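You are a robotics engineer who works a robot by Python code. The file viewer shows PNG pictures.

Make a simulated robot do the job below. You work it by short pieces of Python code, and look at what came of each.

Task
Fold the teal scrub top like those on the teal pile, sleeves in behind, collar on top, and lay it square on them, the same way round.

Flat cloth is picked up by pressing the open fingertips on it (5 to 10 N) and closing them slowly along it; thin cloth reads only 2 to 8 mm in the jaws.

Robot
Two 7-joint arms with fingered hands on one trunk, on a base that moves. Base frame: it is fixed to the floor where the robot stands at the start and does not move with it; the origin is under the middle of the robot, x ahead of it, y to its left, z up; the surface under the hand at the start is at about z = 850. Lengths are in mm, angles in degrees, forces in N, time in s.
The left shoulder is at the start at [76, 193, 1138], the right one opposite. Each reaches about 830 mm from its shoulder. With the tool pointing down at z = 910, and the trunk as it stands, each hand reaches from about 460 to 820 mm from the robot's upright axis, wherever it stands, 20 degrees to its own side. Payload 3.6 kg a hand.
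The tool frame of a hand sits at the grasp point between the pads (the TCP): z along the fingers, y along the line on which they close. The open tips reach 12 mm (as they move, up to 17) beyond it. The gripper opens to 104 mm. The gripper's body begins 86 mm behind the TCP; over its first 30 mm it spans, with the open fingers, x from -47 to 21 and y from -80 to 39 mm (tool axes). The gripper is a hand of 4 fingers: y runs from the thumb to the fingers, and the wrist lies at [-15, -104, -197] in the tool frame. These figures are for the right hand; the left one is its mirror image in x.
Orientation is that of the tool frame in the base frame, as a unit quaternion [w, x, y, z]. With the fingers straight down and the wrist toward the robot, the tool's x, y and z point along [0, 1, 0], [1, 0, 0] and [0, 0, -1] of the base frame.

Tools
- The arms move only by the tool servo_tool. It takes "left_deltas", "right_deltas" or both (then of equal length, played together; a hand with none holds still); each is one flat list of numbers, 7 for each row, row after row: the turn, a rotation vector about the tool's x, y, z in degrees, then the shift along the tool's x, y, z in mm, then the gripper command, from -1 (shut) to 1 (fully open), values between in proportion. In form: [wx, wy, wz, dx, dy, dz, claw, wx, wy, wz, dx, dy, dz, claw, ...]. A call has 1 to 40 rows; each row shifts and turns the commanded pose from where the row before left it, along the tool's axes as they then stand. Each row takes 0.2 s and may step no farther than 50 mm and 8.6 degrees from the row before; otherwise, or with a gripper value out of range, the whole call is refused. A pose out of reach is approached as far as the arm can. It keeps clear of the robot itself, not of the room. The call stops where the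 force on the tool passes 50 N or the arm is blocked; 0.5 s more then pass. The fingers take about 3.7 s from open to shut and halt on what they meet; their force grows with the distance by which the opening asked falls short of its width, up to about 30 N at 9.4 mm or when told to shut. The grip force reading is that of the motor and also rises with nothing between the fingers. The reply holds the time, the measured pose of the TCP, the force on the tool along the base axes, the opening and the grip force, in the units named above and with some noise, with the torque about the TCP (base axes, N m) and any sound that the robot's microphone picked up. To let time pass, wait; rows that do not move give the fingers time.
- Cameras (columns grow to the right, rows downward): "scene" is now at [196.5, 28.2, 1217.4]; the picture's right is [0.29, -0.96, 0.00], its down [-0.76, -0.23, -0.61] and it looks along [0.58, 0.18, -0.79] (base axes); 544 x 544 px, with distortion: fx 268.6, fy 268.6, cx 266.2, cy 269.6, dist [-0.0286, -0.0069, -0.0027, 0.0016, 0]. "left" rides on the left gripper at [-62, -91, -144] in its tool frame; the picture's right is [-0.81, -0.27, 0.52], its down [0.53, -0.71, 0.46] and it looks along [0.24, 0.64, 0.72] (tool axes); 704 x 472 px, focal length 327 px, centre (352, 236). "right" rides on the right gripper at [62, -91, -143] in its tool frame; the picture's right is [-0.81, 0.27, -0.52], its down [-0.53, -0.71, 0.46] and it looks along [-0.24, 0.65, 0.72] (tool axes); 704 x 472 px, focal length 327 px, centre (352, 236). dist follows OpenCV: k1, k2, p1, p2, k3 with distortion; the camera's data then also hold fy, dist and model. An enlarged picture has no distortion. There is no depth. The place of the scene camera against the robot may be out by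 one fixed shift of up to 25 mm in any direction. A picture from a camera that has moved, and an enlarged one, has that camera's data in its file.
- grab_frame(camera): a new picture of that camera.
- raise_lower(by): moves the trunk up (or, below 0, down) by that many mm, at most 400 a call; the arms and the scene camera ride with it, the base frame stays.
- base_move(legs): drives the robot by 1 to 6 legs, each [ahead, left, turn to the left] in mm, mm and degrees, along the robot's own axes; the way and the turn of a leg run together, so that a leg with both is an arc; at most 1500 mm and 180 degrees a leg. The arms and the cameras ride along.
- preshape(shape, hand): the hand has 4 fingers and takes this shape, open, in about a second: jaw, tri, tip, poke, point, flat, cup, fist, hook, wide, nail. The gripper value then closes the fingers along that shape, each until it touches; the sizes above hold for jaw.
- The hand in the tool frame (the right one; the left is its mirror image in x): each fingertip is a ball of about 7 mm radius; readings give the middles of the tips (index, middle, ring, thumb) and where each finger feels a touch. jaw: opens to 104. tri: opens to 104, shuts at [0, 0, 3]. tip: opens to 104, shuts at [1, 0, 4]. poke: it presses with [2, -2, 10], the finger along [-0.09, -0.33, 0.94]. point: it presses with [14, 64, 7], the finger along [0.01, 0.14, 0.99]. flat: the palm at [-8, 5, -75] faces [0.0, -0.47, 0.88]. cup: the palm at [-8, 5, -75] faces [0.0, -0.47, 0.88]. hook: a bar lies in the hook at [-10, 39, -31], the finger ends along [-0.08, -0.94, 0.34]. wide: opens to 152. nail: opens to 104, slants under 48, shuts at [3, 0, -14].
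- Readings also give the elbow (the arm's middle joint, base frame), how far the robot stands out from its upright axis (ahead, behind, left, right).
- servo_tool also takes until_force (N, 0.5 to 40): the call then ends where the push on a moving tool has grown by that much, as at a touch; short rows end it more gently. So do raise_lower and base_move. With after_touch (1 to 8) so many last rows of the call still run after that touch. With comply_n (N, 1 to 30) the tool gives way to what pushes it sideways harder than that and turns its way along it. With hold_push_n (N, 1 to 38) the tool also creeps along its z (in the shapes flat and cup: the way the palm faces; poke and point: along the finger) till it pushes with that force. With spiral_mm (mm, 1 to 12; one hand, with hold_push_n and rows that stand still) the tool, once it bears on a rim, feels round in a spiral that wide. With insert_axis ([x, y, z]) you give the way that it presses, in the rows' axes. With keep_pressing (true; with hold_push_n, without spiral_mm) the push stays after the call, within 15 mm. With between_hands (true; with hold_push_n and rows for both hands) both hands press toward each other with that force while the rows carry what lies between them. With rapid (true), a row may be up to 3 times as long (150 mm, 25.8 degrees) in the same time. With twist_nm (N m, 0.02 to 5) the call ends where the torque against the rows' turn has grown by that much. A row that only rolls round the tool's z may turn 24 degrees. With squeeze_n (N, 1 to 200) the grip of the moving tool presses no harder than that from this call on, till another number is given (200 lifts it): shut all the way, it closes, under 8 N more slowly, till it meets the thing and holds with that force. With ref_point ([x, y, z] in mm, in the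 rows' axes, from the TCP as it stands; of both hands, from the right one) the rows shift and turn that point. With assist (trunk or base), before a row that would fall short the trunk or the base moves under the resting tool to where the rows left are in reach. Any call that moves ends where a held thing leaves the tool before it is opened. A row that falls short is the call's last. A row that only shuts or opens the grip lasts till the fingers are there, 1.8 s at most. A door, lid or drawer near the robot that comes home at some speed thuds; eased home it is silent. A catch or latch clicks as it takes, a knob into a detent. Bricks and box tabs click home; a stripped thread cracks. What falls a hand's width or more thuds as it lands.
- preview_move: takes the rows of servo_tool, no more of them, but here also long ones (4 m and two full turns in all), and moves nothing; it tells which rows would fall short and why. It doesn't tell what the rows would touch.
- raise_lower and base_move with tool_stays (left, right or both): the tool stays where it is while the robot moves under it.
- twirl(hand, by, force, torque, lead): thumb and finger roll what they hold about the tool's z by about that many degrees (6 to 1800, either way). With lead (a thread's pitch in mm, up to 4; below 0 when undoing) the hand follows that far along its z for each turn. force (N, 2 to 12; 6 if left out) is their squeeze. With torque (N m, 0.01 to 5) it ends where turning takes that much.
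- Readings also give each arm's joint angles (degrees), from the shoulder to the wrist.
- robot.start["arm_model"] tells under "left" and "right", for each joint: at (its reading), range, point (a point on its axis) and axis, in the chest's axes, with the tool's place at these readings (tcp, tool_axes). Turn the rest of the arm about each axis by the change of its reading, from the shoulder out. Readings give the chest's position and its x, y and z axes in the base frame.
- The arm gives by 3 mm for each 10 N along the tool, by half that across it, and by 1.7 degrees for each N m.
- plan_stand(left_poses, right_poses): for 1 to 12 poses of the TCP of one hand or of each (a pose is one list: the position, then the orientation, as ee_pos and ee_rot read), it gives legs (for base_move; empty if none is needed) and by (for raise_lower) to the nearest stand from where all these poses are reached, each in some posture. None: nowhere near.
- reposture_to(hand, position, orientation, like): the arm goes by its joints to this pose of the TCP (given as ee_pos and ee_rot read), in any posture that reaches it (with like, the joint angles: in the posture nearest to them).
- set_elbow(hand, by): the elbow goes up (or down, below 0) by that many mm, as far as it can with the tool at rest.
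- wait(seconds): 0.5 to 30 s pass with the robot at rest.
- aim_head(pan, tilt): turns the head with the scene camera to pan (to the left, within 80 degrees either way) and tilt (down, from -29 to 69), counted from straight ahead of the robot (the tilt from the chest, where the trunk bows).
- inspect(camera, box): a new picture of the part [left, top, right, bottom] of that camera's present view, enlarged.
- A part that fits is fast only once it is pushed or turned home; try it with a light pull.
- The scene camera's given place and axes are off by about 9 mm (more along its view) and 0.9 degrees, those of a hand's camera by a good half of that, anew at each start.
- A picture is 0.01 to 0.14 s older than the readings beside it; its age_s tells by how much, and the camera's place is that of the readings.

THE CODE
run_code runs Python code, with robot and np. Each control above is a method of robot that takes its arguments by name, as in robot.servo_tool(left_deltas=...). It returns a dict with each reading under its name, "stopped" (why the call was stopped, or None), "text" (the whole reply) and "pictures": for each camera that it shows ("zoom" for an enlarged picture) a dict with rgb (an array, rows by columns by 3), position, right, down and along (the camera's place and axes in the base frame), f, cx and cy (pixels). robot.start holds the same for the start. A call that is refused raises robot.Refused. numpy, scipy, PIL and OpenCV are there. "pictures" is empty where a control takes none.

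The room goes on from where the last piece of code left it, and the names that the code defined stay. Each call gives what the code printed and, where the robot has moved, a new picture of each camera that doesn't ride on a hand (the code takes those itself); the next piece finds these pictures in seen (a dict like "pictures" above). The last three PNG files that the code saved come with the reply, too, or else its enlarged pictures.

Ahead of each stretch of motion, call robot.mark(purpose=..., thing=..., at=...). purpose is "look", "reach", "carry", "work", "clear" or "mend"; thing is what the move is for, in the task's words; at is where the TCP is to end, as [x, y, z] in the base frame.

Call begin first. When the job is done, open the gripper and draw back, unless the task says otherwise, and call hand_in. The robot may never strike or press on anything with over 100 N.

Request:
begin()

```text
The code runs in /workdir/runs/start0.
t: 0.0
left_ee_pos: [437.2, 240.3, 1098.6]
left_ee_rot: [0.0, 0.707, 0.707, 0.0]
left_force: [0.0, 0.0, 0.0]
left_wrist_torque: [0.0, 0.0, 0.0]
left_finger_gap: 103.6
left_grasp_force: 0.2
left_shape: jaw
left_fingertips: [[-5.6, 58.0, 2.8], [11.0, 59.2, 4.2], [28.1, 60.1, -0.1], [-0.7, -59.4, 2.2]]
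left_joint angles: [122.2, 69.6, -56.1, 129.8, 81.3, -97.7, 56.1]
left_elbow: [207.0, 477.0, 1158.0]
right_ee_pos: [582.5, -154.6, 1068.9]
right_ee_rot: [0.0, 0.707, 0.707, 0.0]
right_force: [0.0, 0.0, 0.0]
right_wrist_torque: [0.0, 0.0, 0.0]
right_finger_gap: 103.6
right_grasp_force: 0.0
right_shape: jaw
right_fingertips: [[6.0, 57.9, 3.1], [-11.2, 59.7, 4.3], [-28.5, 58.5, 0.4], [0.1, -58.5, 1.8]]
right_joint angles: [112.8, 39.5, -55.2, 102.1, -121.9, 98.7, -130.3]
right_elbow: [332.0, -372.0, 1120.0]
trunk travel left (down, up): [-371.0, 165.0]
robot x, y, heading: [-2.1, 0.1, -0.1]
stands out: [660.0, 270.0, 550.0, 450.0]
chest position: [58.6, 0.0, 1147.6]
chest axes: [[0.8629, 0.0, -0.5054], [0.0, 1.0, 0.0], [0.5054, 0.0, 0.8629]]
head pan, tilt: [16.7, 52.4]
at 0 s; pictures: scene
```

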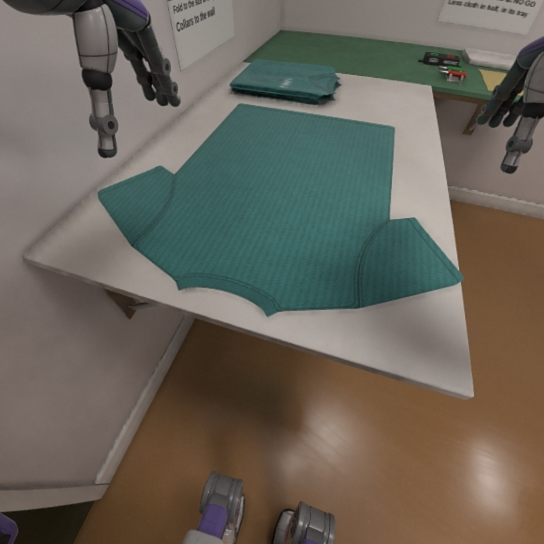

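```python
import json
print(robot.start.keys())
for k,v in robot.start['pictures'].items():
    print(k,{a:(b if a!='rgb' else b.shape) for a,b in v.items()})
print(json.dumps(robot.start['arm_model']))
from PIL import Image
z=robot.inspect(camera='scene',box=[215,30,355,130])
print({a:(b if a!='rgb' else b.shape) for a,b in z['pictures']['zoom'].items()})
Image.fromarray(z['pictures']['zoom']['rgb']).save('z1.png')
z2=robot.inspect(camera='scene',box=[150,0,260,90])
Image.fromarray(z2['pictures']['zoom']['rgb']).save('z2.png')
z3=robot.inspect(camera='scene',box=[80,40,480,360])
Image.fromarray(z3['pictures']['zoom']['rgb']).save('z3.png')
```

```text
dict_keys(['stopped', 'text', 't', 'left_ee_pos', 'left_ee_rot', 'left_force', 'left_wrist_torque', 'left_finger_gap', 'left_grasp_force', 'left_shape', 'left_fingertips', 'left_joint angles', 'left_elbow', 'right_ee_pos', 'right_ee_rot', 'right_force', 'right_wrist_torque', 'right_finger_gap', 'right_grasp_force', 'right_shape', 'right_fingertips', 'right_joint angles', 'right_elbow', 'trunk travel left (down, up)', 'robot x, y, heading', 'stands out', 'chest position', 'chest axes', 'head pan, tilt', 'pictures', 'arm_model'])
scene {'position': array([ 196.5,   28.2, 1217.4]), 'right': array([ 0.2877, -0.9577,  0.    ]), 'down': array([-0.7583, -0.2278, -0.6108]), 'along': array([ 0.585 ,  0.1757, -0.7918]), 'f': 268.6, 'cx': 266.2, 'cy': 269.6, 'fy': 268.6, 'dist': array([-0.0286, -0.0069, -0.0027,  0.0016,  0.    ]), 'model': 'radial', 'age_s': 0.041, 'rgb': (544, 544, 3)}
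right {'position': array([ 491.1,  -92.5, 1212. ]), 'right': array([ 0.2744, -0.8099,  0.5183]), 'down': array([-0.7124, -0.5333, -0.4562]), 'along': array([ 0.6459, -0.2441, -0.7234]), 'f': 326.6, 'cx': 352.0, 'cy': 236.0, 'age_s': 0.022, 'rgb': (472, 704, 3)}
left {'position': array([ 345.2,  177.3, 1240.8]), 'right': array([-0.274 , -0.811 , -0.5168]), 'down': array([-0.7127,  0.5321, -0.4571]), 'along': array([ 0.6457,  0.2431, -0.7238]), 'f': 326.6, 'cx': 352.0, 'cy': 236.0, 'age_s': 0.047, 'rgb': (472, 704, 3)}
{"left": {"at": [122.18, 69.6, -56.12, 129.77, 81.31, -97.68, 56.08], "range": [[-66.0, 170.0], [-23.0, 147.0], [-147.0, 147.0], [2.0, 144.0], [-164.0, 164.0], [-115.0, 115.0], [-172.0, 172.0]], "point": [[20.0, 124.6, 0.0], [20.0, 192.6, 0.0], [47.6, 280.3, 17.4], [122.6, 476.6, 83.8], [144.2, 416.4, 156.3], [161.7, 255.5, 266.4], [212.4, 255.4, 245.3]], "axis": [[0.0, -1.0, 0.0], [-0.5326, 0.0, 0.8464], [-0.2951, -0.9373, -0.1857], [0.8844, -0.1943, -0.4244], [-0.0893, 0.822, -0.5624], [-0.3193, -0.5585, -0.7656], [-0.923, 0.0004, 0.3847]], "slides": [false, false, false, false, false, false, false], "tcp": [351.5, 240.3, 149.1], "tool_axes": [[0.0002, 1.0, -0.0007], [0.8627, 0.0002, 0.5057], [0.5057, -0.0007, -0.8627]]}, "right": {"at": [112.76, 39.47, -55.25, 102.13, -121.89, 98.75, -130.33], "range": [[-66.0, 170.0], [-23.0, 147.0], [-147.0, 147.0], [2.0, 144.0], [-164.0, 164.0], [-115.0, 115.0], [-172.0, 172.0]], "point": [[20.0, -124.6, 0.0], [20.0, -192.6, 0.0], [86.6, -252.1, 28.0], [249.7, -372.4, 114.4], [281.3, -317.2, 187.2], [302.0, -169.6, 314.2], [352.8, -169.6, 293.0]], "axis": [[0.0, -1.0, 0.0], [0.3869, 0.0, -0.9221], [0.7119, -0.6356, 0.2987], [-0.652, -0.44, 0.6175], [0.1056, 0.7537, 0.6487], [-0.2931, 0.6469, -0.704], [0.9231, -0.0002,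 -0.3845]], "slides": [false, false, false, false, false, false, false], "tcp": [491.9, -154.7, 196.9], "tool_axes": [[0.0001, 1.0, -0.0004], [0.8626, 0.0001, 0.5059], [0.5059, -0.0004, -0.8626]]}}
{'position': array([ 196.5,   28.2, 1217.4]), 'right': array([ 0.2877, -0.9577,  0.    ]), 'down': array([-0.7583, -0.2278, -0.6108]), 'along': array([ 0.585 ,  0.1757, -0.7918]), 'f': 1016.0, 'cx': 200.3, 'cy': 1001.5, 'age_s': 0.041, 'rgb': (544, 544, 3)}
at 0 s; pictures: z1.png, z2.png, z3.png
```

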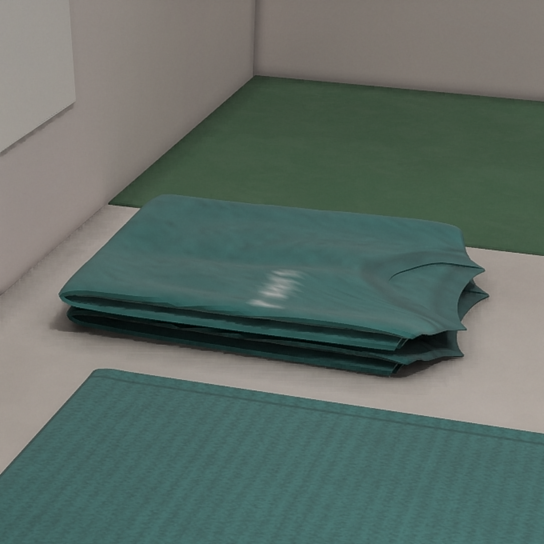

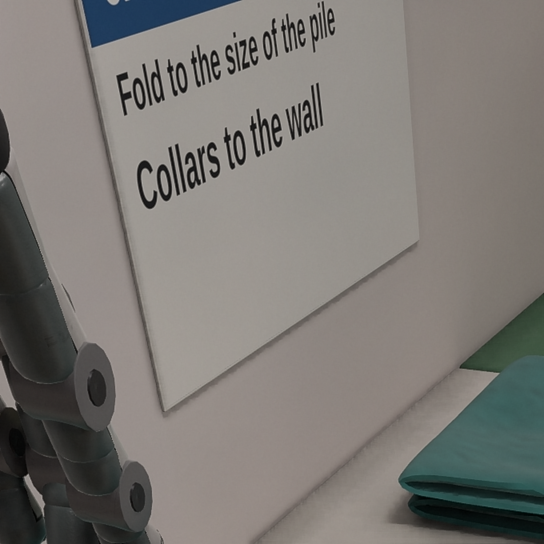

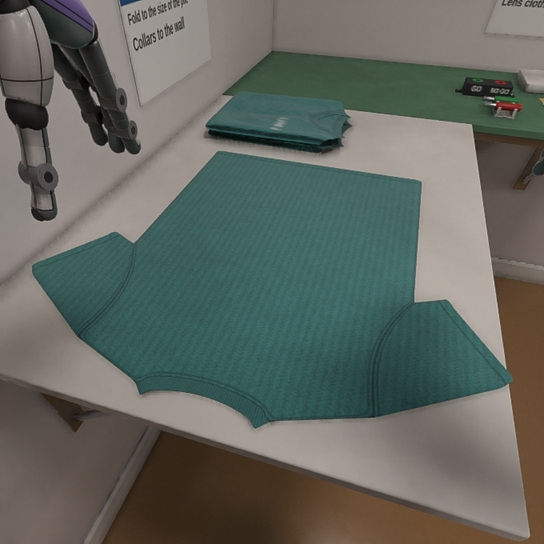

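```python
import cv2
from scipy.spatial.transform import Rotation as Rot
def proj(p,P):
    P=np.asarray(P,float); d=P-p['position']
    X=d@p['right'];Y=d@p['down'];Z=d@p['along']
    Z=np.where(Z<1,np.nan,Z)
    x=X/Z;y=Y/Z
    if 'dist' in p and p['dist'] is not None:
        k1,k2,p1,p2,k3=p['dist']; r2=x*x+y*y
        r2=np.where(r2>3,np.nan,r2)
        rad=1+k1*r2+k2*r2*r2+k3*r2**3
        x,y=x*rad+2*p1*x*y+p2*(r2+2*x*x), y*rad+p1*(r2+2*y*y)+2*p2*x*y
    return np.stack([p['f']*x+p['cx'],p.get('fy',p['f'])*y+p['cy']],-1)
def ray(p,uv):
    u,v=uv
    if 'dist' in p and p['dist'] is not None:
        K=np.array([[p['f'],0,p['cx']],[0,p.get('fy',p['f']),p['cy']],[0,0,1]])
        x,y=cv2.undistortPoints(np.array([[[u,v]]],float),K,np.array(p['dist'],float))[0,0]
    else:
        x=(u-p['cx'])/p['f'];y=(v-p['cy'])/p['f']
    d=x*p['right']+y*p['down']+p['along']
    return d/np.linalg.norm(d)
def onz(p,uv,z=850):
    d=ray(p,uv); return p['position']+d*(z-p['position'][2])/d[2]
def tri(obs):
    A=np.zeros((3,3));b=np.zeros(3)
    for p,uv in obs:
        d=ray(p,uv);M=np.eye(3)-np.outer(d,d);A+=M;b+=M@p['position']
    X=np.linalg.solve(A,b)
    return X,[np.round(proj(p,X)-uv,1) for p,uv in obs]
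def ortho(p,xr=(300,1500),yr=(-400,600),z=850,s=0.8,grid=100,name=None):
    H=int((xr[1]-xr[0])*s);W=int((yr[1]-yr[0])*s)
    xs=xr[1]-(np.arange(H)+.5)/s; ys=yr[1]-(np.arange(W)+.5)/s
    P=np.stack(np.broadcast_arrays(xs[:,None],ys[None,:],z),-1).astype(float)
    uv=np.nan_to_num(proj(p,P),nan=-10).astype(np.float32)
    im=cv2.remap(p['rgb'],uv[...,0],uv[...,1],cv2.INTER_CUBIC)
    im=np.ascontiguousarray(im)
    if grid:
        ov=im.copy()
        for x in range(int(np.ceil(xr[0]/grid)*grid),int(xr[1])+1,grid):
            r=int((xr[1]-x)*s);cv2.line(ov,(0,r),(W,r),(255,255,0),1);cv2.putText(im,str(x),(2,r-2),0,0.4,(255,0,0),1);cv2.putText(ov,str(x),(2,r-2),0,0.4,(255,0,0),1)
        for y in range(int(np.ceil(yr[0]/grid)*grid),int(yr[1])+1,grid):
            c=int((yr[1]-y)*s);cv2.line(ov,(c,0),(c,H),(255,255,0),1);cv2.putText(im,str(y),(c+2,12),0,0.4,(255,0,0),1);cv2.putText(ov,str(y),(c+2,12),0,0.4,(255,0,0),1)
        im=cv2.addWeighted(im,0.7,ov,0.3,0)
    if name: Image.fromarray(im).save(name)
    return im
S0=robot.start['pictures']
ortho(S0['scene'],name='o1.png')
Image.fromarray(S0['left']['rgb']).save('l.png')
Image.fromarray(S0['right']['rgb']).save('r.png')
```

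```text
at 0 s; pictures: o1.png, l.png, r.png
```

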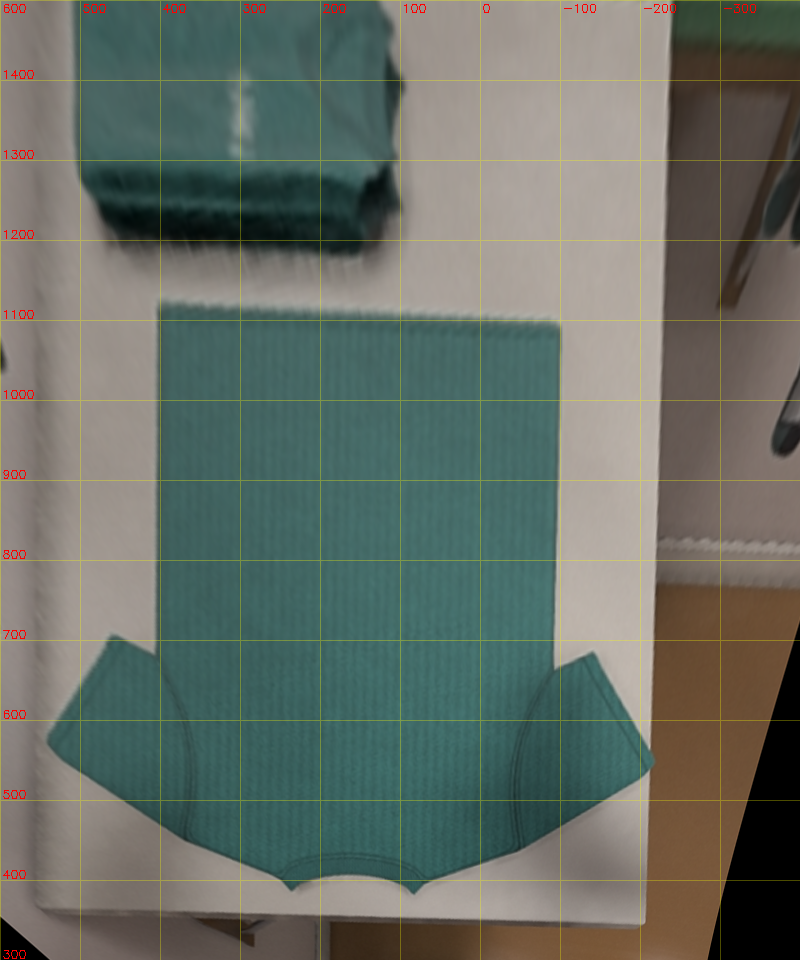

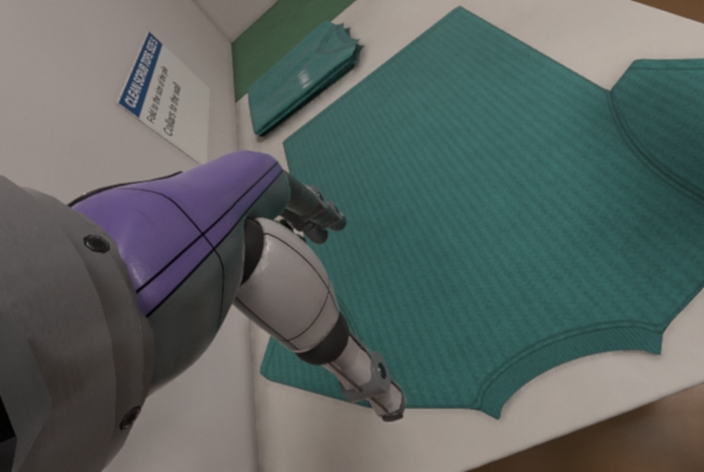

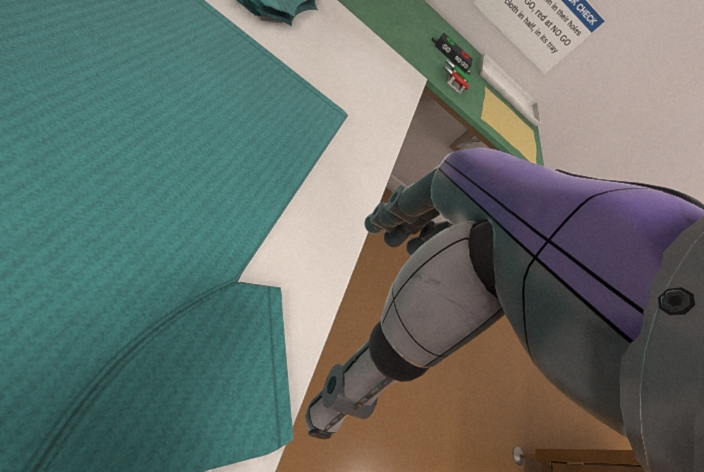

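```python
a=ortho(S0['left'],xr=(300,1700),s=0.7)
b=ortho(S0['right'],xr=(300,1700),s=0.7)
c=ortho(S0['scene'],xr=(300,1700),s=0.7)
Image.fromarray(np.hstack([a,b,c])).save('o1.png')
zl=robot.inspect(camera='left',box=[235,10,375,150])['pictures']['zoom']
Image.fromarray(zl['rgb']).save('z1.png')
zs=robot.inspect(camera='scene',box=[270,40,355,125])['pictures']['zoom']
Image.fromarray(zs['rgb']).resize((1088,1088),Image.BICUBIC).save('z2.png')
```

```text
at 0 s; pictures: z1.png, z2.png
```

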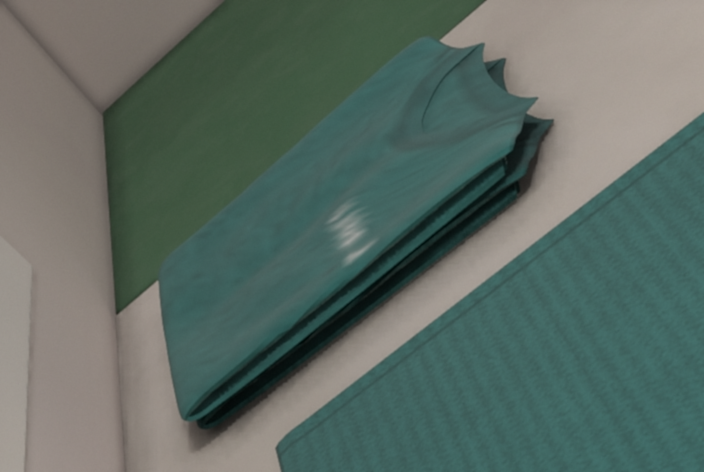

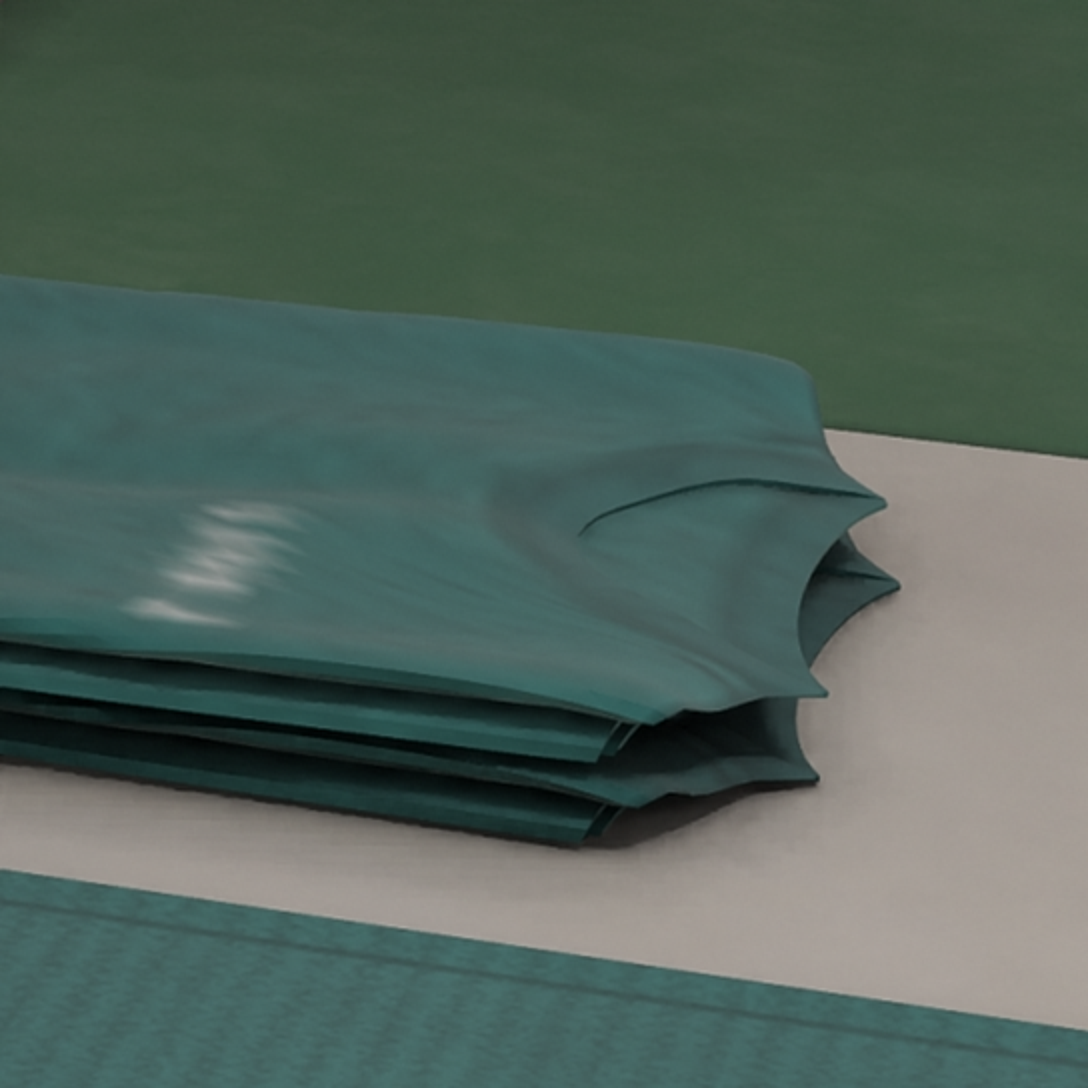

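View /workdir/runs/start0/o1.png

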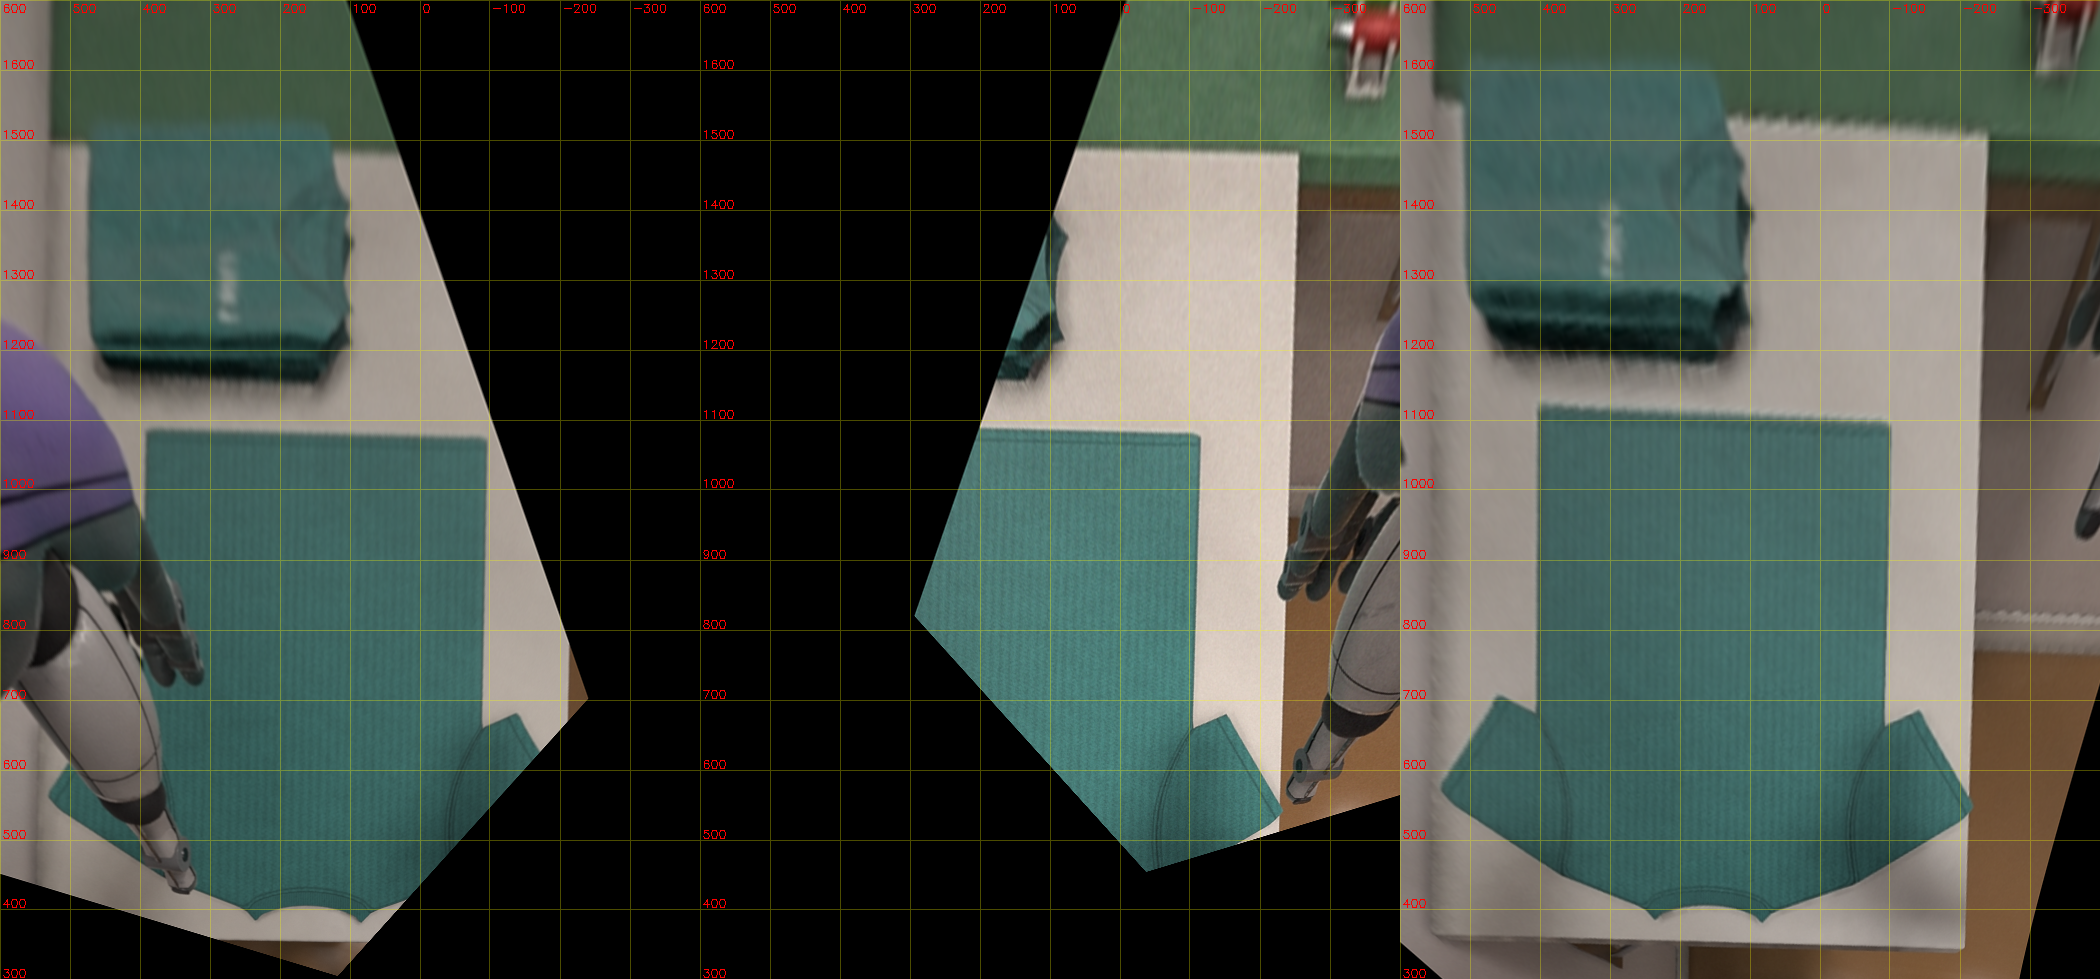

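```python
sc=S0['scene'];lc=S0['left'];rc=S0['right']
for uv in [(190,322),(108,484),(0,512),(450,200),(543,222)]:
    print('floor',uv,np.round(onz(sc,uv,0)))
print('cart',np.round(onz(rc,(520,455),0)),np.round(onz(rc,(620,450),0)))
z=robot.inspect(camera='left',box=[460,290,690,440])['pictures']['zoom'];Image.fromarray(z['rgb']).save('z1.png')
z=robot.inspect(camera='right',box=[190,260,350,470])['pictures']['zoom'];Image.fromarray(z['rgb']).save('z2.png')
z=robot.inspect(camera='scene',box=[160,230,300,370])['pictures']['zoom'];Image.fromarray(z['rgb']).save('z3.png')
```

```text
floor (190, 322) [669. 568.   0.]
floor (108, 484) [-18. 567.  -0.]
floor (0, 512) [-244.  900.    0.]
floor (450, 200) [2089. -797.    0.]
floor (543, 222) [ 2038. -1416.     0.]
cart [  983. -1711.     0.] [ 1312. -2647.     0.]
at 0 s; pictures: z1.png, z2.png, z3.png
```

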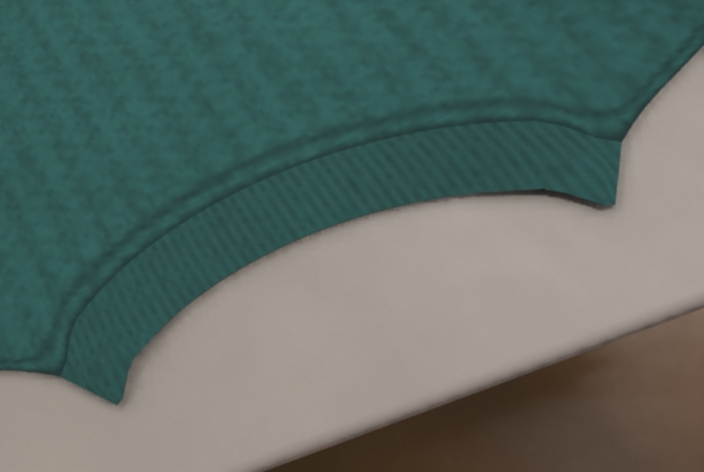

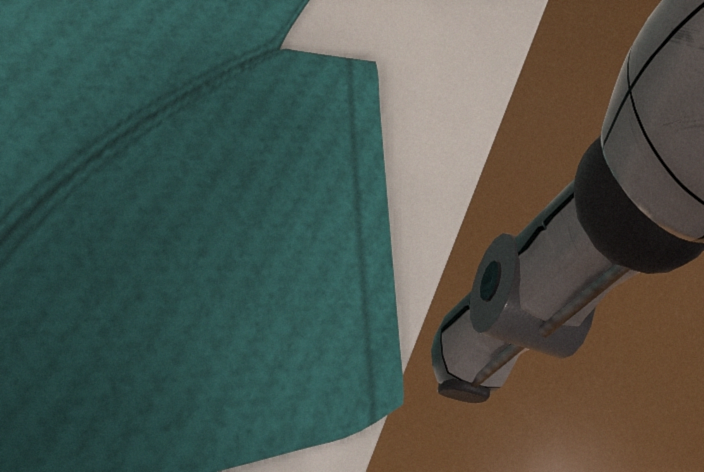

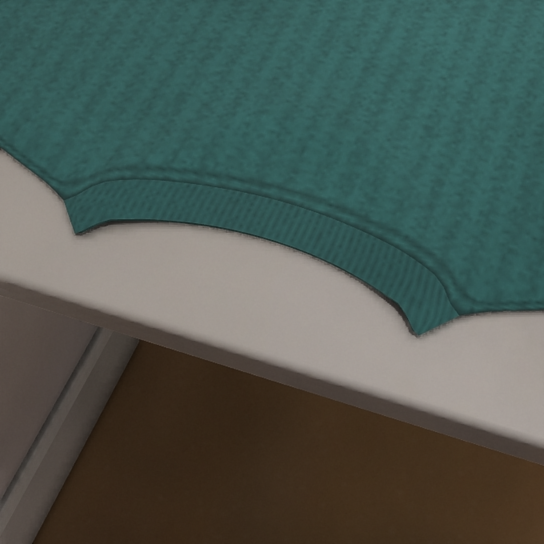

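```python
def q2R(q): return Rot.from_quat([q[1],q[2],q[3],q[0]]).as_matrix()
def R2q(R):
    x,y,z,w=Rot.from_matrix(R).as_quat(); return [float(w),float(x),float(y),float(z)]
def toolR(yaw,pitch=0,roll=0):
    # yaw: heading of tool y (thumb->fingers); pitch>0: fingers point ahead along that heading; roll>0: fingers point to the left of it
    R0=np.array([[0,1,0],[1,0,0],[0,0,-1]],float).T
    return Rot.from_euler('z',yaw,degrees=True).as_matrix()@Rot.from_euler('x',roll,degrees=True).as_matrix()@Rot.from_euler('y',-pitch,degrees=True).as_matrix()@R0
print(toolR(0,30)[:,2],toolR(0,0,30)[:,2])
for pitch in (0,20,40):
    for X in (800,900,1000,1100):
        try:
            r=robot.plan_stand(right_poses=[[X,-193,860]+R2q(toolR(0,pitch))])
            print(pitch,X,{k:v for k,v in r.items() if k not in('pictures',)} if r else r)
        except Exception as e: print(pitch,X,e)
for uv in [(222,475),(205,490),(240,490),(310,505),(285,515),(335,520)]:
    print(uv,[np.round(onz(sc,uv,z)) for z in (100,300,500)])
```

```text
[ 0.5        0.        -0.8660254] [ 0.         0.5       -0.8660254]
0 800 {'stopped': None, 'text': 'legs: [[150.0, 0.0, 0.0]]\nby: 0.0', 'legs': [[150.0, 0.0, 0.0]], 'by': 0.0}
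0 900 {'stopped': None, 'text': 'legs: [[225.0, 0.0, 0.0]]\nby: -100.0', 'legs': [[225.0, 0.0, 0.0]], 'by': -100.0}
0 1000 {'stopped': None, 'text': 'legs: [[300.0, -150.0, 0.0], [0.0, 0.0, 15.0]]\nby: 0.0', 'legs': [[300.0, -150.0, 0.0], [0.0, 0.0, 15.0]], 'by': 0.0}
0 1100 {'stopped': None, 'text': 'legs: [[600.0, -375.0, 0.0]]\nby: -100.0', 'legs': [[600.0, -375.0, 0.0]], 'by': -100.0}
20 800 {'stopped': None, 'text': 'legs: [[75.0, 0.0, 0.0]]\nby: -100.0', 'legs': [[75.0, 0.0, 0.0]], 'by': -100.0}
20 900 {'stopped': None, 'text': 'legs: [[225.0, 0.0, 0.0]]\nby: 0.0', 'legs': [[225.0, 0.0, 0.0]], 'by': 0.0}
20 1000 {'stopped': None, 'text': 'legs: [[300.0, 0.0, 0.0]]\nby: 0.0', 'legs': [[300.0, 0.0, 0.0]], 'by': 0.0}
20 1100 {'stopped': None, 'text': 'legs: [[525.0, -375.0, 0.0]]\nby: -100.0', 'legs': [[525.0, -375.0, 0.0]], 'by': -100.0}
40 800 {'stopped': None, 'text': 'legs: [[75.0, 0.0, 0.0]]\nby: 0.0', 'legs': [[75.0, 0.0, 0.0]], 'by': 0.0}
40 900 {'stopped': None, 'text': 'legs: [[150.0, 0.0, 0.0]]\nby: -100.0', 'legs': [[150.0, 0.0, 0.0]], 'by': -100.0}
40 1000 {'stopped': None, 'text': 'legs: [[300.0, 0.0, 0.0]]\nby: 0.0', 'legs': [[300.0, 0.0, 0.0]], 'by': 0.0}
40 1100 {'stopped': None, 'text': 'legs: [[300.0, -300.0, 0.0], [0.0, 0.0, 30.0]]\nby: -100.0', 'legs': [[300.0, -300.0, 0.0], [0.0, 0.0, 30.0]], 'by': -100.0}
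(222, 475) [array([143., 168., 100.]), array([153., 143., 300.]), array([162., 118., 500.])]
(205, 490) [array([ 88., 206., 100.]), array([107., 174., 300.]), array([127., 142., 500.])]
(240, 490) [array([122.,  97., 100.]), array([136.,  84., 300.]), array([149.,  72., 500.])]
(310, 505) [array([ 150., -131.,  100.]), array([ 158., -102.,  300.]), array([166., -74., 500.])]
(285, 515) [array([102., -61., 100.]), array([119., -45., 300.]), array([136., -29., 500.])]
(335, 520) [array([ 134., -214.,  100.]), array([ 145., -171.,  300.]), array([ 156., -127.,  500.])]
at 0 s; pictures: scene
```

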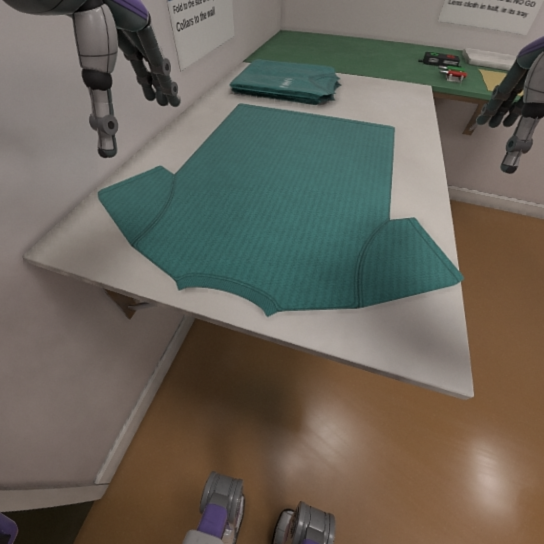

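```python
from scipy.optimize import least_squares
AM=robot.start['arm_model']
def rotm(a,th):
    a=np.asarray(a,float);a=a/np.linalg.norm(a);K=np.array([[0,-a[2],a[1]],[a[2],0,-a[0]],[-a[1],a[0],0]])
    return np.eye(3)+np.sin(th)*K+(1-np.cos(th))*K@K
def fk(h,q):
    m=AM[h];R=np.eye(3);t=np.zeros(3);pts=[]
    for i in range(7):
        p=np.array(m['point'][i]);pts.append(R@p+t)
        Ri=rotm(m['axis'][i],np.radians(q[i]-m['at'][i]))
        t=R@(p-Ri@p)+t;R=R@Ri
    return R@np.array(m['tcp'])+t,R@np.array(m['tool_axes']).T,pts
CH0=(np.array(robot.start['chest position']),np.array(robot.start['chest axes']).T)
for h in('left','right'):
    p,R,pts=fk(h,AM[h]['at']);print(h,CH0[1]@p+CH0[0],[np.round(CH0[1]@x+CH0[0]) for x in pts])
def chest_at(x,y,hd):
    Rz=Rot.from_euler('z',hd,degrees=True).as_matrix()
    return (Rz@(CH0[0]-np.array([-2.1,0,0]))+np.array([x,y,0]),Rz@CH0[1])
def ik(h,P,R,ch,q0=None,w=0.02):
    m=AM[h];lo,hi=np.array(m['range']).T
    q0=np.array(m['at']) if q0 is None else np.array(q0)
    Pc=ch[1].T@(np.array(P)-ch[0]);Rc=ch[1].T@R
    def f(q):
        p,r,_=fk(h,q)
        return np.r_[p-Pc,200*Rot.from_matrix(Rc.T@r).as_rotvec(),w*(q-q0)]
    s=least_squares(f,np.clip(q0,lo+3.1,hi-3.1),bounds=(lo+3,hi-3),max_nfev=60)
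    e=s.fun;_,_,pts=fk(h,s.x)
    return s.x,np.linalg.norm(e[:3]),np.degrees(np.linalg.norm(e[3:6])/200),ch[1]@pts[3]+ch[0]
for X in (300,350,400,450,700,750,780,800):
    for h,y in(('left',193),('right',-193)):
        q,e,er,el=ik(h,[X,y,855],toolR(0),CH0);print(X,h,np.round(q),round(e,1),round(er,1),np.round(el))
ortho(sc,xr=(-600,2200),yr=(-2000,800),z=0,s=0.3,grid=200,name='o1.png')
```

```text
left [ 437.26449  240.3     1098.61029] [array([  76.,  125., 1137.]), array([  76.,  193., 1137.]), array([ 108.,  280., 1139.]), array([ 207.,  477., 1158.]), array([ 262.,  416., 1210.]), array([ 333.,  256., 1296.]), array([ 366.,  255., 1252.])]
right [ 582.57377 -154.7     1068.89875] [array([  76., -125., 1137.]), array([  76., -193., 1137.]), array([ 147., -252., 1128.]), array([ 332., -372., 1120.]), array([ 396., -317., 1167.]), array([ 478., -170., 1266.]), array([ 511., -170., 1222.])]
300 left [ 133.   74. -126.  141.   54.  -60.   75.] 61.0 17.1 [ 188.  485. 1146.]
300 right [ 126.   75. -118.  141. -126.   62. -107.] 61.0 17.2 [ 183. -487. 1134.]
350 left [ 119.   71. -110.  141.   46.  -68.   79.] 38.2 9.9 [ 204.  478. 1125.]
350 right [ 116.   71. -106.  141. -134.   69. -102.] 38.2 9.9 [ 202. -479. 1119.]
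400 left [ 99.  69. -88. 141.  38. -75.  78.] 12.3 2.9 [ 203.  475. 1089.]
400 right [  95.   69.  -84.  141. -142.   76. -103.] 12.3 2.9 [ 201. -474. 1082.]
450 left [ 90.  66. -76. 135.  37. -76.  73.] 0.0 0.0 [ 213.  465. 1067.]
450 right [  82.   64.  -67.  135. -144.   79. -110.] 0.0 0.0 [ 208. -463. 1049.]
700 left [103.  34. -75.  69.  52. -59.  40.] 0.0 0.0 [ 340.  344. 1063.]
700 right [  97.   32.  -64.   69. -134.   64. -144.] 0.0 0.0 [ 336. -336. 1039.]
750 left [106.  23. -75.  45.  58. -54.  27.] 0.0 0.0 [ 368.  287. 1073.]
750 right [ 102.   21.  -63.   45. -130.   57. -156.] 0.0 0.0 [ 365. -281. 1056.]
780 left [109.   7. -63.  12.  59. -47.   6.] 1.8 0.5 [ 386.  203. 1092.]
780 right [ 112.   10.  -89.   17.  -99.   45. -169.] 2.2 0.6 [ 385. -216. 1093.]
800 left [109.   6. -52.  11.  49. -45.   5.] 13.0 3.2 [ 386.  200. 1091.]
800 right [ 112.    8.  -95.   15.  -93.   41. -169.] 13.0 3.3 [ 385. -209. 1092.]
at 0 s; pictures: o1.png
```

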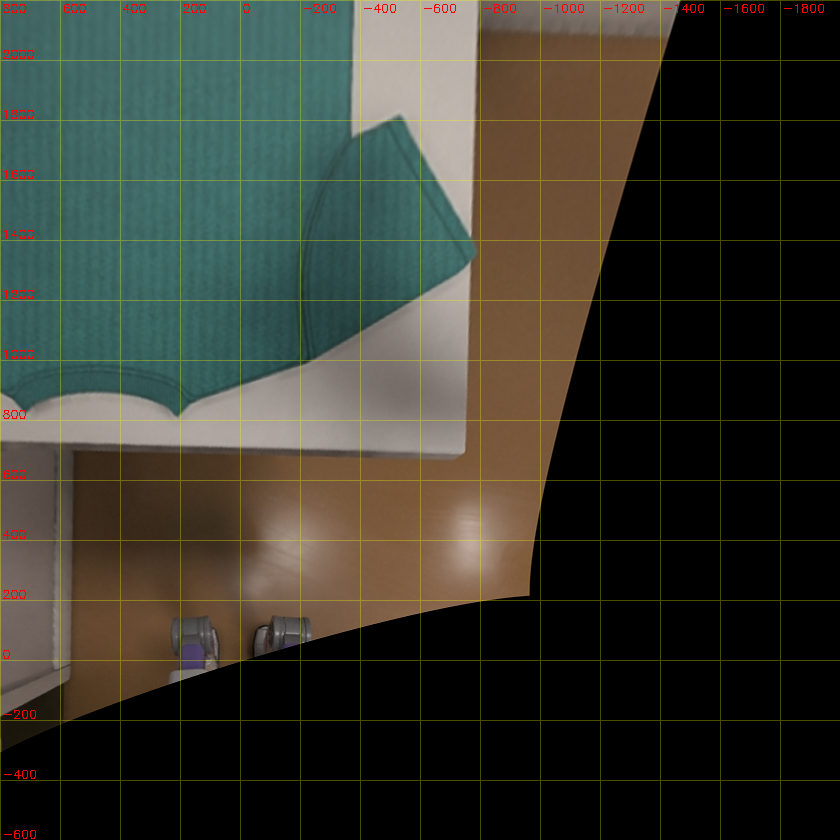

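```python
robot.mark(purpose='look',thing='floor on the way to the long side of the table',at=[582,-155,1069])
r=robot.aim_head(pan=-55,tilt=52)
print(r['text'])
S1=robot.grab_frame(camera='scene')['pictures']['scene']
ortho(S1,xr=(-1000,2200),yr=(-2200,400),z=0,s=0.3,grid=200,name='o1.png')
for L,Rr in [([620,470,860],[1050,350,860])]:
    print(robot.plan_stand(left_poses=[L+R2q(toolR(90))],right_poses=[Rr+R2q(toolR(90))]))
print(robot.plan_stand(left_poses=[[620,400,860]+R2q(toolR(90))],right_poses=[[1050,350,860]+R2q(toolR(90))]))
print(robot.plan_stand(left_poses=[[620,440,860]+R2q(toolR(90))]))
```

```text
t: 1.8
left_ee_pos: [437.2, 240.3, 1098.6]
left_ee_rot: [0.0, 0.707, 0.707, 0.0]
left_force: [0.1, 0.0, -0.1]
left_wrist_torque: [0.0, 0.0, 0.0]
left_finger_gap: 103.6
left_grasp_force: 0.0
left_shape: jaw
left_fingertips: [[-5.6, 58.0, 2.8], [11.0, 59.2, 4.2], [28.1, 60.1, -0.1], [-0.7, -59.4, 2.2]]
left_joint angles: [122.2, 69.6, -56.1, 129.8, 81.3, -97.7, 56.1]
left_elbow: [207.0, 477.0, 1158.0]
right_ee_pos: [582.5, -154.6, 1068.9]
right_ee_rot: [0.0, 0.707, 0.707, 0.0]
right_force: [-0.1, 0.0, 0.0]
right_wrist_torque: [0.0, 0.0, 0.0]
right_finger_gap: 103.6
right_grasp_force: 0.0
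right_shape: jaw
right_fingertips: [[6.0, 57.9, 3.1], [-11.2, 59.7, 4.3], [-28.5, 58.5, 0.4], [0.1, -58.5, 1.8]]
right_joint angles: [112.8, 39.5, -55.3, 102.1, -121.9, 98.7, -130.3]
right_elbow: [332.0, -372.0, 1120.0]
trunk travel left (down, up): [-371.0, 165.0]
robot x, y, heading: [-2.1, 0.1, -0.1]
stands out: [660.0, 270.0, 550.0, 450.0]
chest position: [58.6, 0.0, 1147.6]
chest axes: [[0.8629, 0.0, -0.5054], [0.0, 1.0, 0.0], [0.5054, 0.0, 0.8629]]
head pan, tilt: [-55.0, 52.0]
{'stopped': None, 'text': 'legs: None\nby: None', 'legs': None, 'by': None, 'pictures': {}}
{'stopped': None, 'text': 'legs: [[750.0, -300.0, 0.0], [0.0, 0.0, 90.0]]\nby: -100.0', 'legs': [[750.0, -300.0, 0.0], [0.0, 0.0, 90.0]], 'by': -100.0, 'pictures': {}}
{'stopped': None, 'text': 'legs: [[75.0, 0.0, 0.0]]\nby: 0.0', 'legs': [[75.0, 0.0, 0.0]], 'by': 0.0, 'pictures': {}}
at 2 s; pictures: scene, o1.png
```

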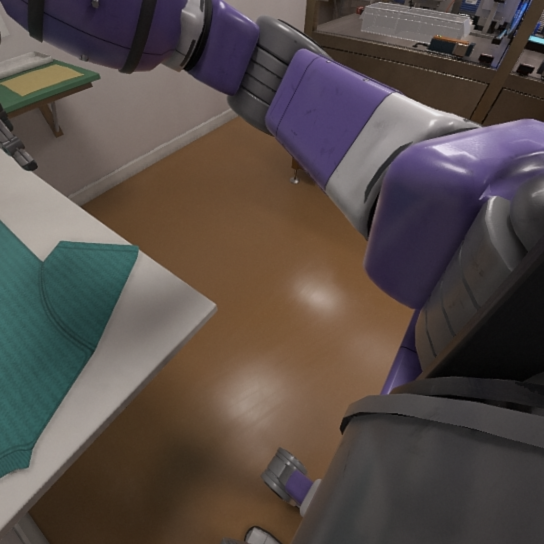

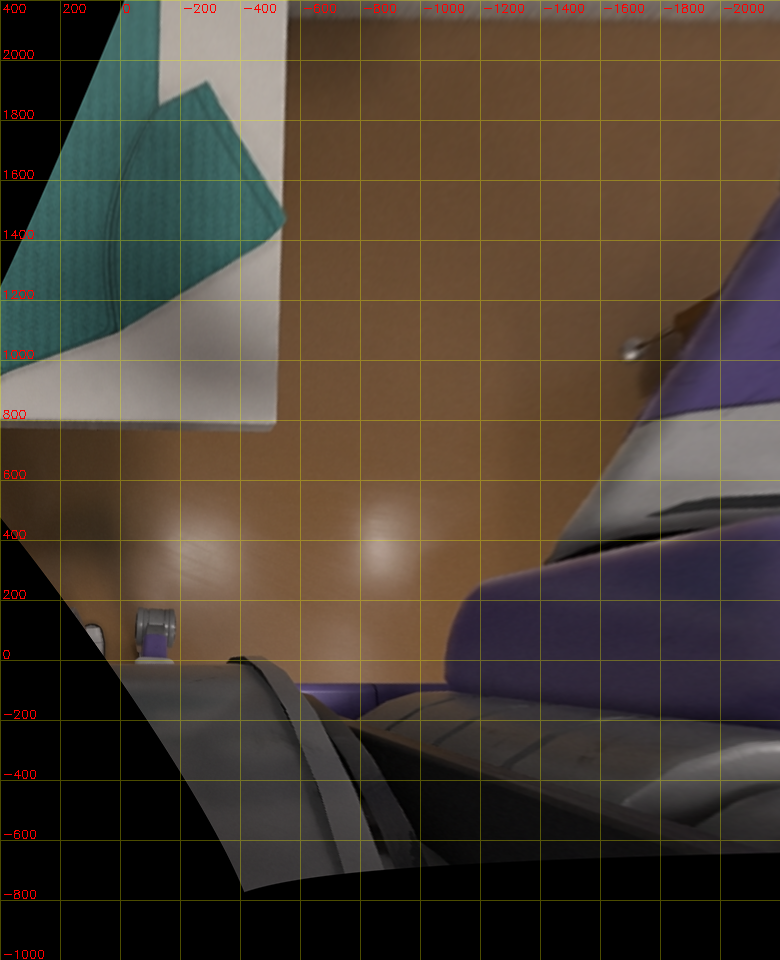

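```python
def brief(r):
    ks=['stopped','t','left_ee_pos','left_ee_rot','left_force','left_finger_gap','left_grasp_force','left_fingertips','left_joint angles','right_ee_pos','right_ee_rot','right_force','right_finger_gap','right_grasp_force','right_fingertips','right_joint angles','robot x, y, heading','chest position','trunk travel left (down, up)']
    for k in ks:
        if k in r: print(k,':',r[k])
    ex=[k for k in r if k not in robot.start]
    for k in ex: print('*',k,':',r[k])
def leg_to(st,x,y,hd):
    x0,y0,h0=st['robot x, y, heading'];th=np.radians(hd-h0)
    d=Rot.from_euler('z',-h0,degrees=True).as_matrix()[:2,:2]@np.array([x-x0,y-y0])
    if abs(th)>1e-4:
        V=np.array([[np.sin(th),-(1-np.cos(th))],[1-np.cos(th),np.sin(th)]])/th
        d=np.linalg.solve(V,d)
    return [float(d[0]),float(d[1]),float(hd-h0)]
robot.mark(purpose='reach',thing='near sleeve and hem corner of the teal scrub top',at=[560,-160,855])
r=robot.aim_head(pan=0,tilt=48)
lg=leg_to(r,830,-625,90);print(lg)
st=robot.base_move(legs=[lg])
print(st['text'])
```

```text
[163.6151393295651, -1144.6129538680711, 90.1]
t: 14.0
left_ee_pos: [605.8, -199.2, 1098.5]
left_ee_rot: [0.0, 0.006, 1.0, 0.0]
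left_force: [-0.1, 0.0, -0.3]
left_wrist_torque: [0.02, -0.02, -0.01]
left_finger_gap: 103.6
left_grasp_force: 0.1
left_shape: jaw
left_fingertips: [[-5.6, 58.0, 2.8], [11.0, 59.2, 4.2], [28.1, 60.1, -0.1], [-0.7, -59.4, 2.2]]
left_joint angles: [122.2, 69.6, -56.1, 129.8, 81.3, -97.7, 56.1]
left_elbow: [367.0, -427.0, 1158.0]
right_ee_pos: [1002.6, -58.8, 1068.8]
right_ee_rot: [0.0, 0.006, 1.0, 0.0]
right_force: [0.2, -0.2, 0.0]
right_wrist_torque: [0.03, 0.03, 0.01]
right_finger_gap: 103.6
right_grasp_force: 0.1
right_shape: jaw
right_fingertips: [[6.0, 57.9, 3.1], [-11.2, 59.7, 4.3], [-28.5, 58.5, 0.4], [0.1, -58.5, 1.8]]
right_joint angles: [112.8, 39.5, -55.2, 102.1, -121.9, 98.7, -130.3]
right_elbow: [1217.0, -312.0, 1120.0]
trunk travel left (down, up): [-371.0, 165.0]
robot x, y, heading: [839.7, -638.7, 89.0]
stands out: [660.0, 270.0, 550.0, 450.0]
chest position: [841.5, -580.8, 1147.6]
chest axes: [[0.0107, 0.8627, -0.5055], [-0.9999, 0.0124, -0.0001], [0.0062, 0.5055, 0.8628]]
head pan, tilt: [0.1, 47.9]
cut short: leg 1
at 14 s; pictures: scene
```

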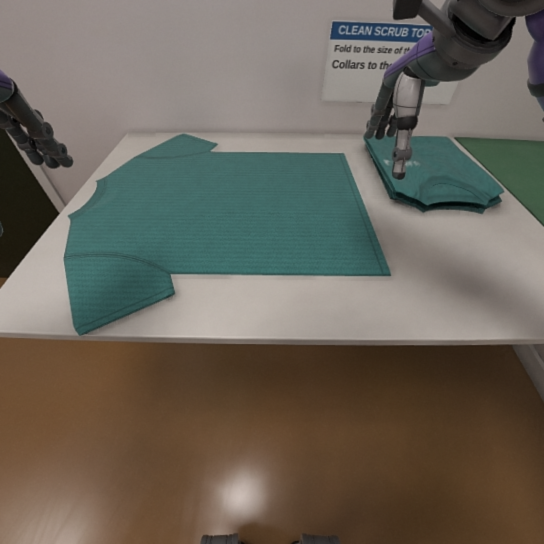

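```python
print(st['stopped'],[k for k in st if k not in robot.start])
def grab(c): return robot.grab_frame(camera=c)['pictures'][c]
def zoom(c,box): return robot.inspect(camera=c,box=[int(b) for b in box])['pictures']['zoom']
def save(p,n,k=1):
    im=Image.fromarray(p['rgb'] if isinstance(p,dict) else p)
    if k!=1: im=im.resize((int(im.width*k),int(im.height*k)),Image.BICUBIC)
    im.save(n)
S2={c:grab(c) for c in('scene','left','right')}
save(np.hstack([S2['left']['rgb'],S2['right']['rgb']]),'h.png')
save(np.hstack([ortho(S2[c],xr=(300,1600),yr=(-300,600),s=0.75) for c in('left','right','scene')]),'o1.png')
Z2p=zoom('scene',[355,100,515,260]);save(Z2p,'z1.png',2)
```

```text
None ['cut short']
at 14 s; pictures: h.png, z1.png
```

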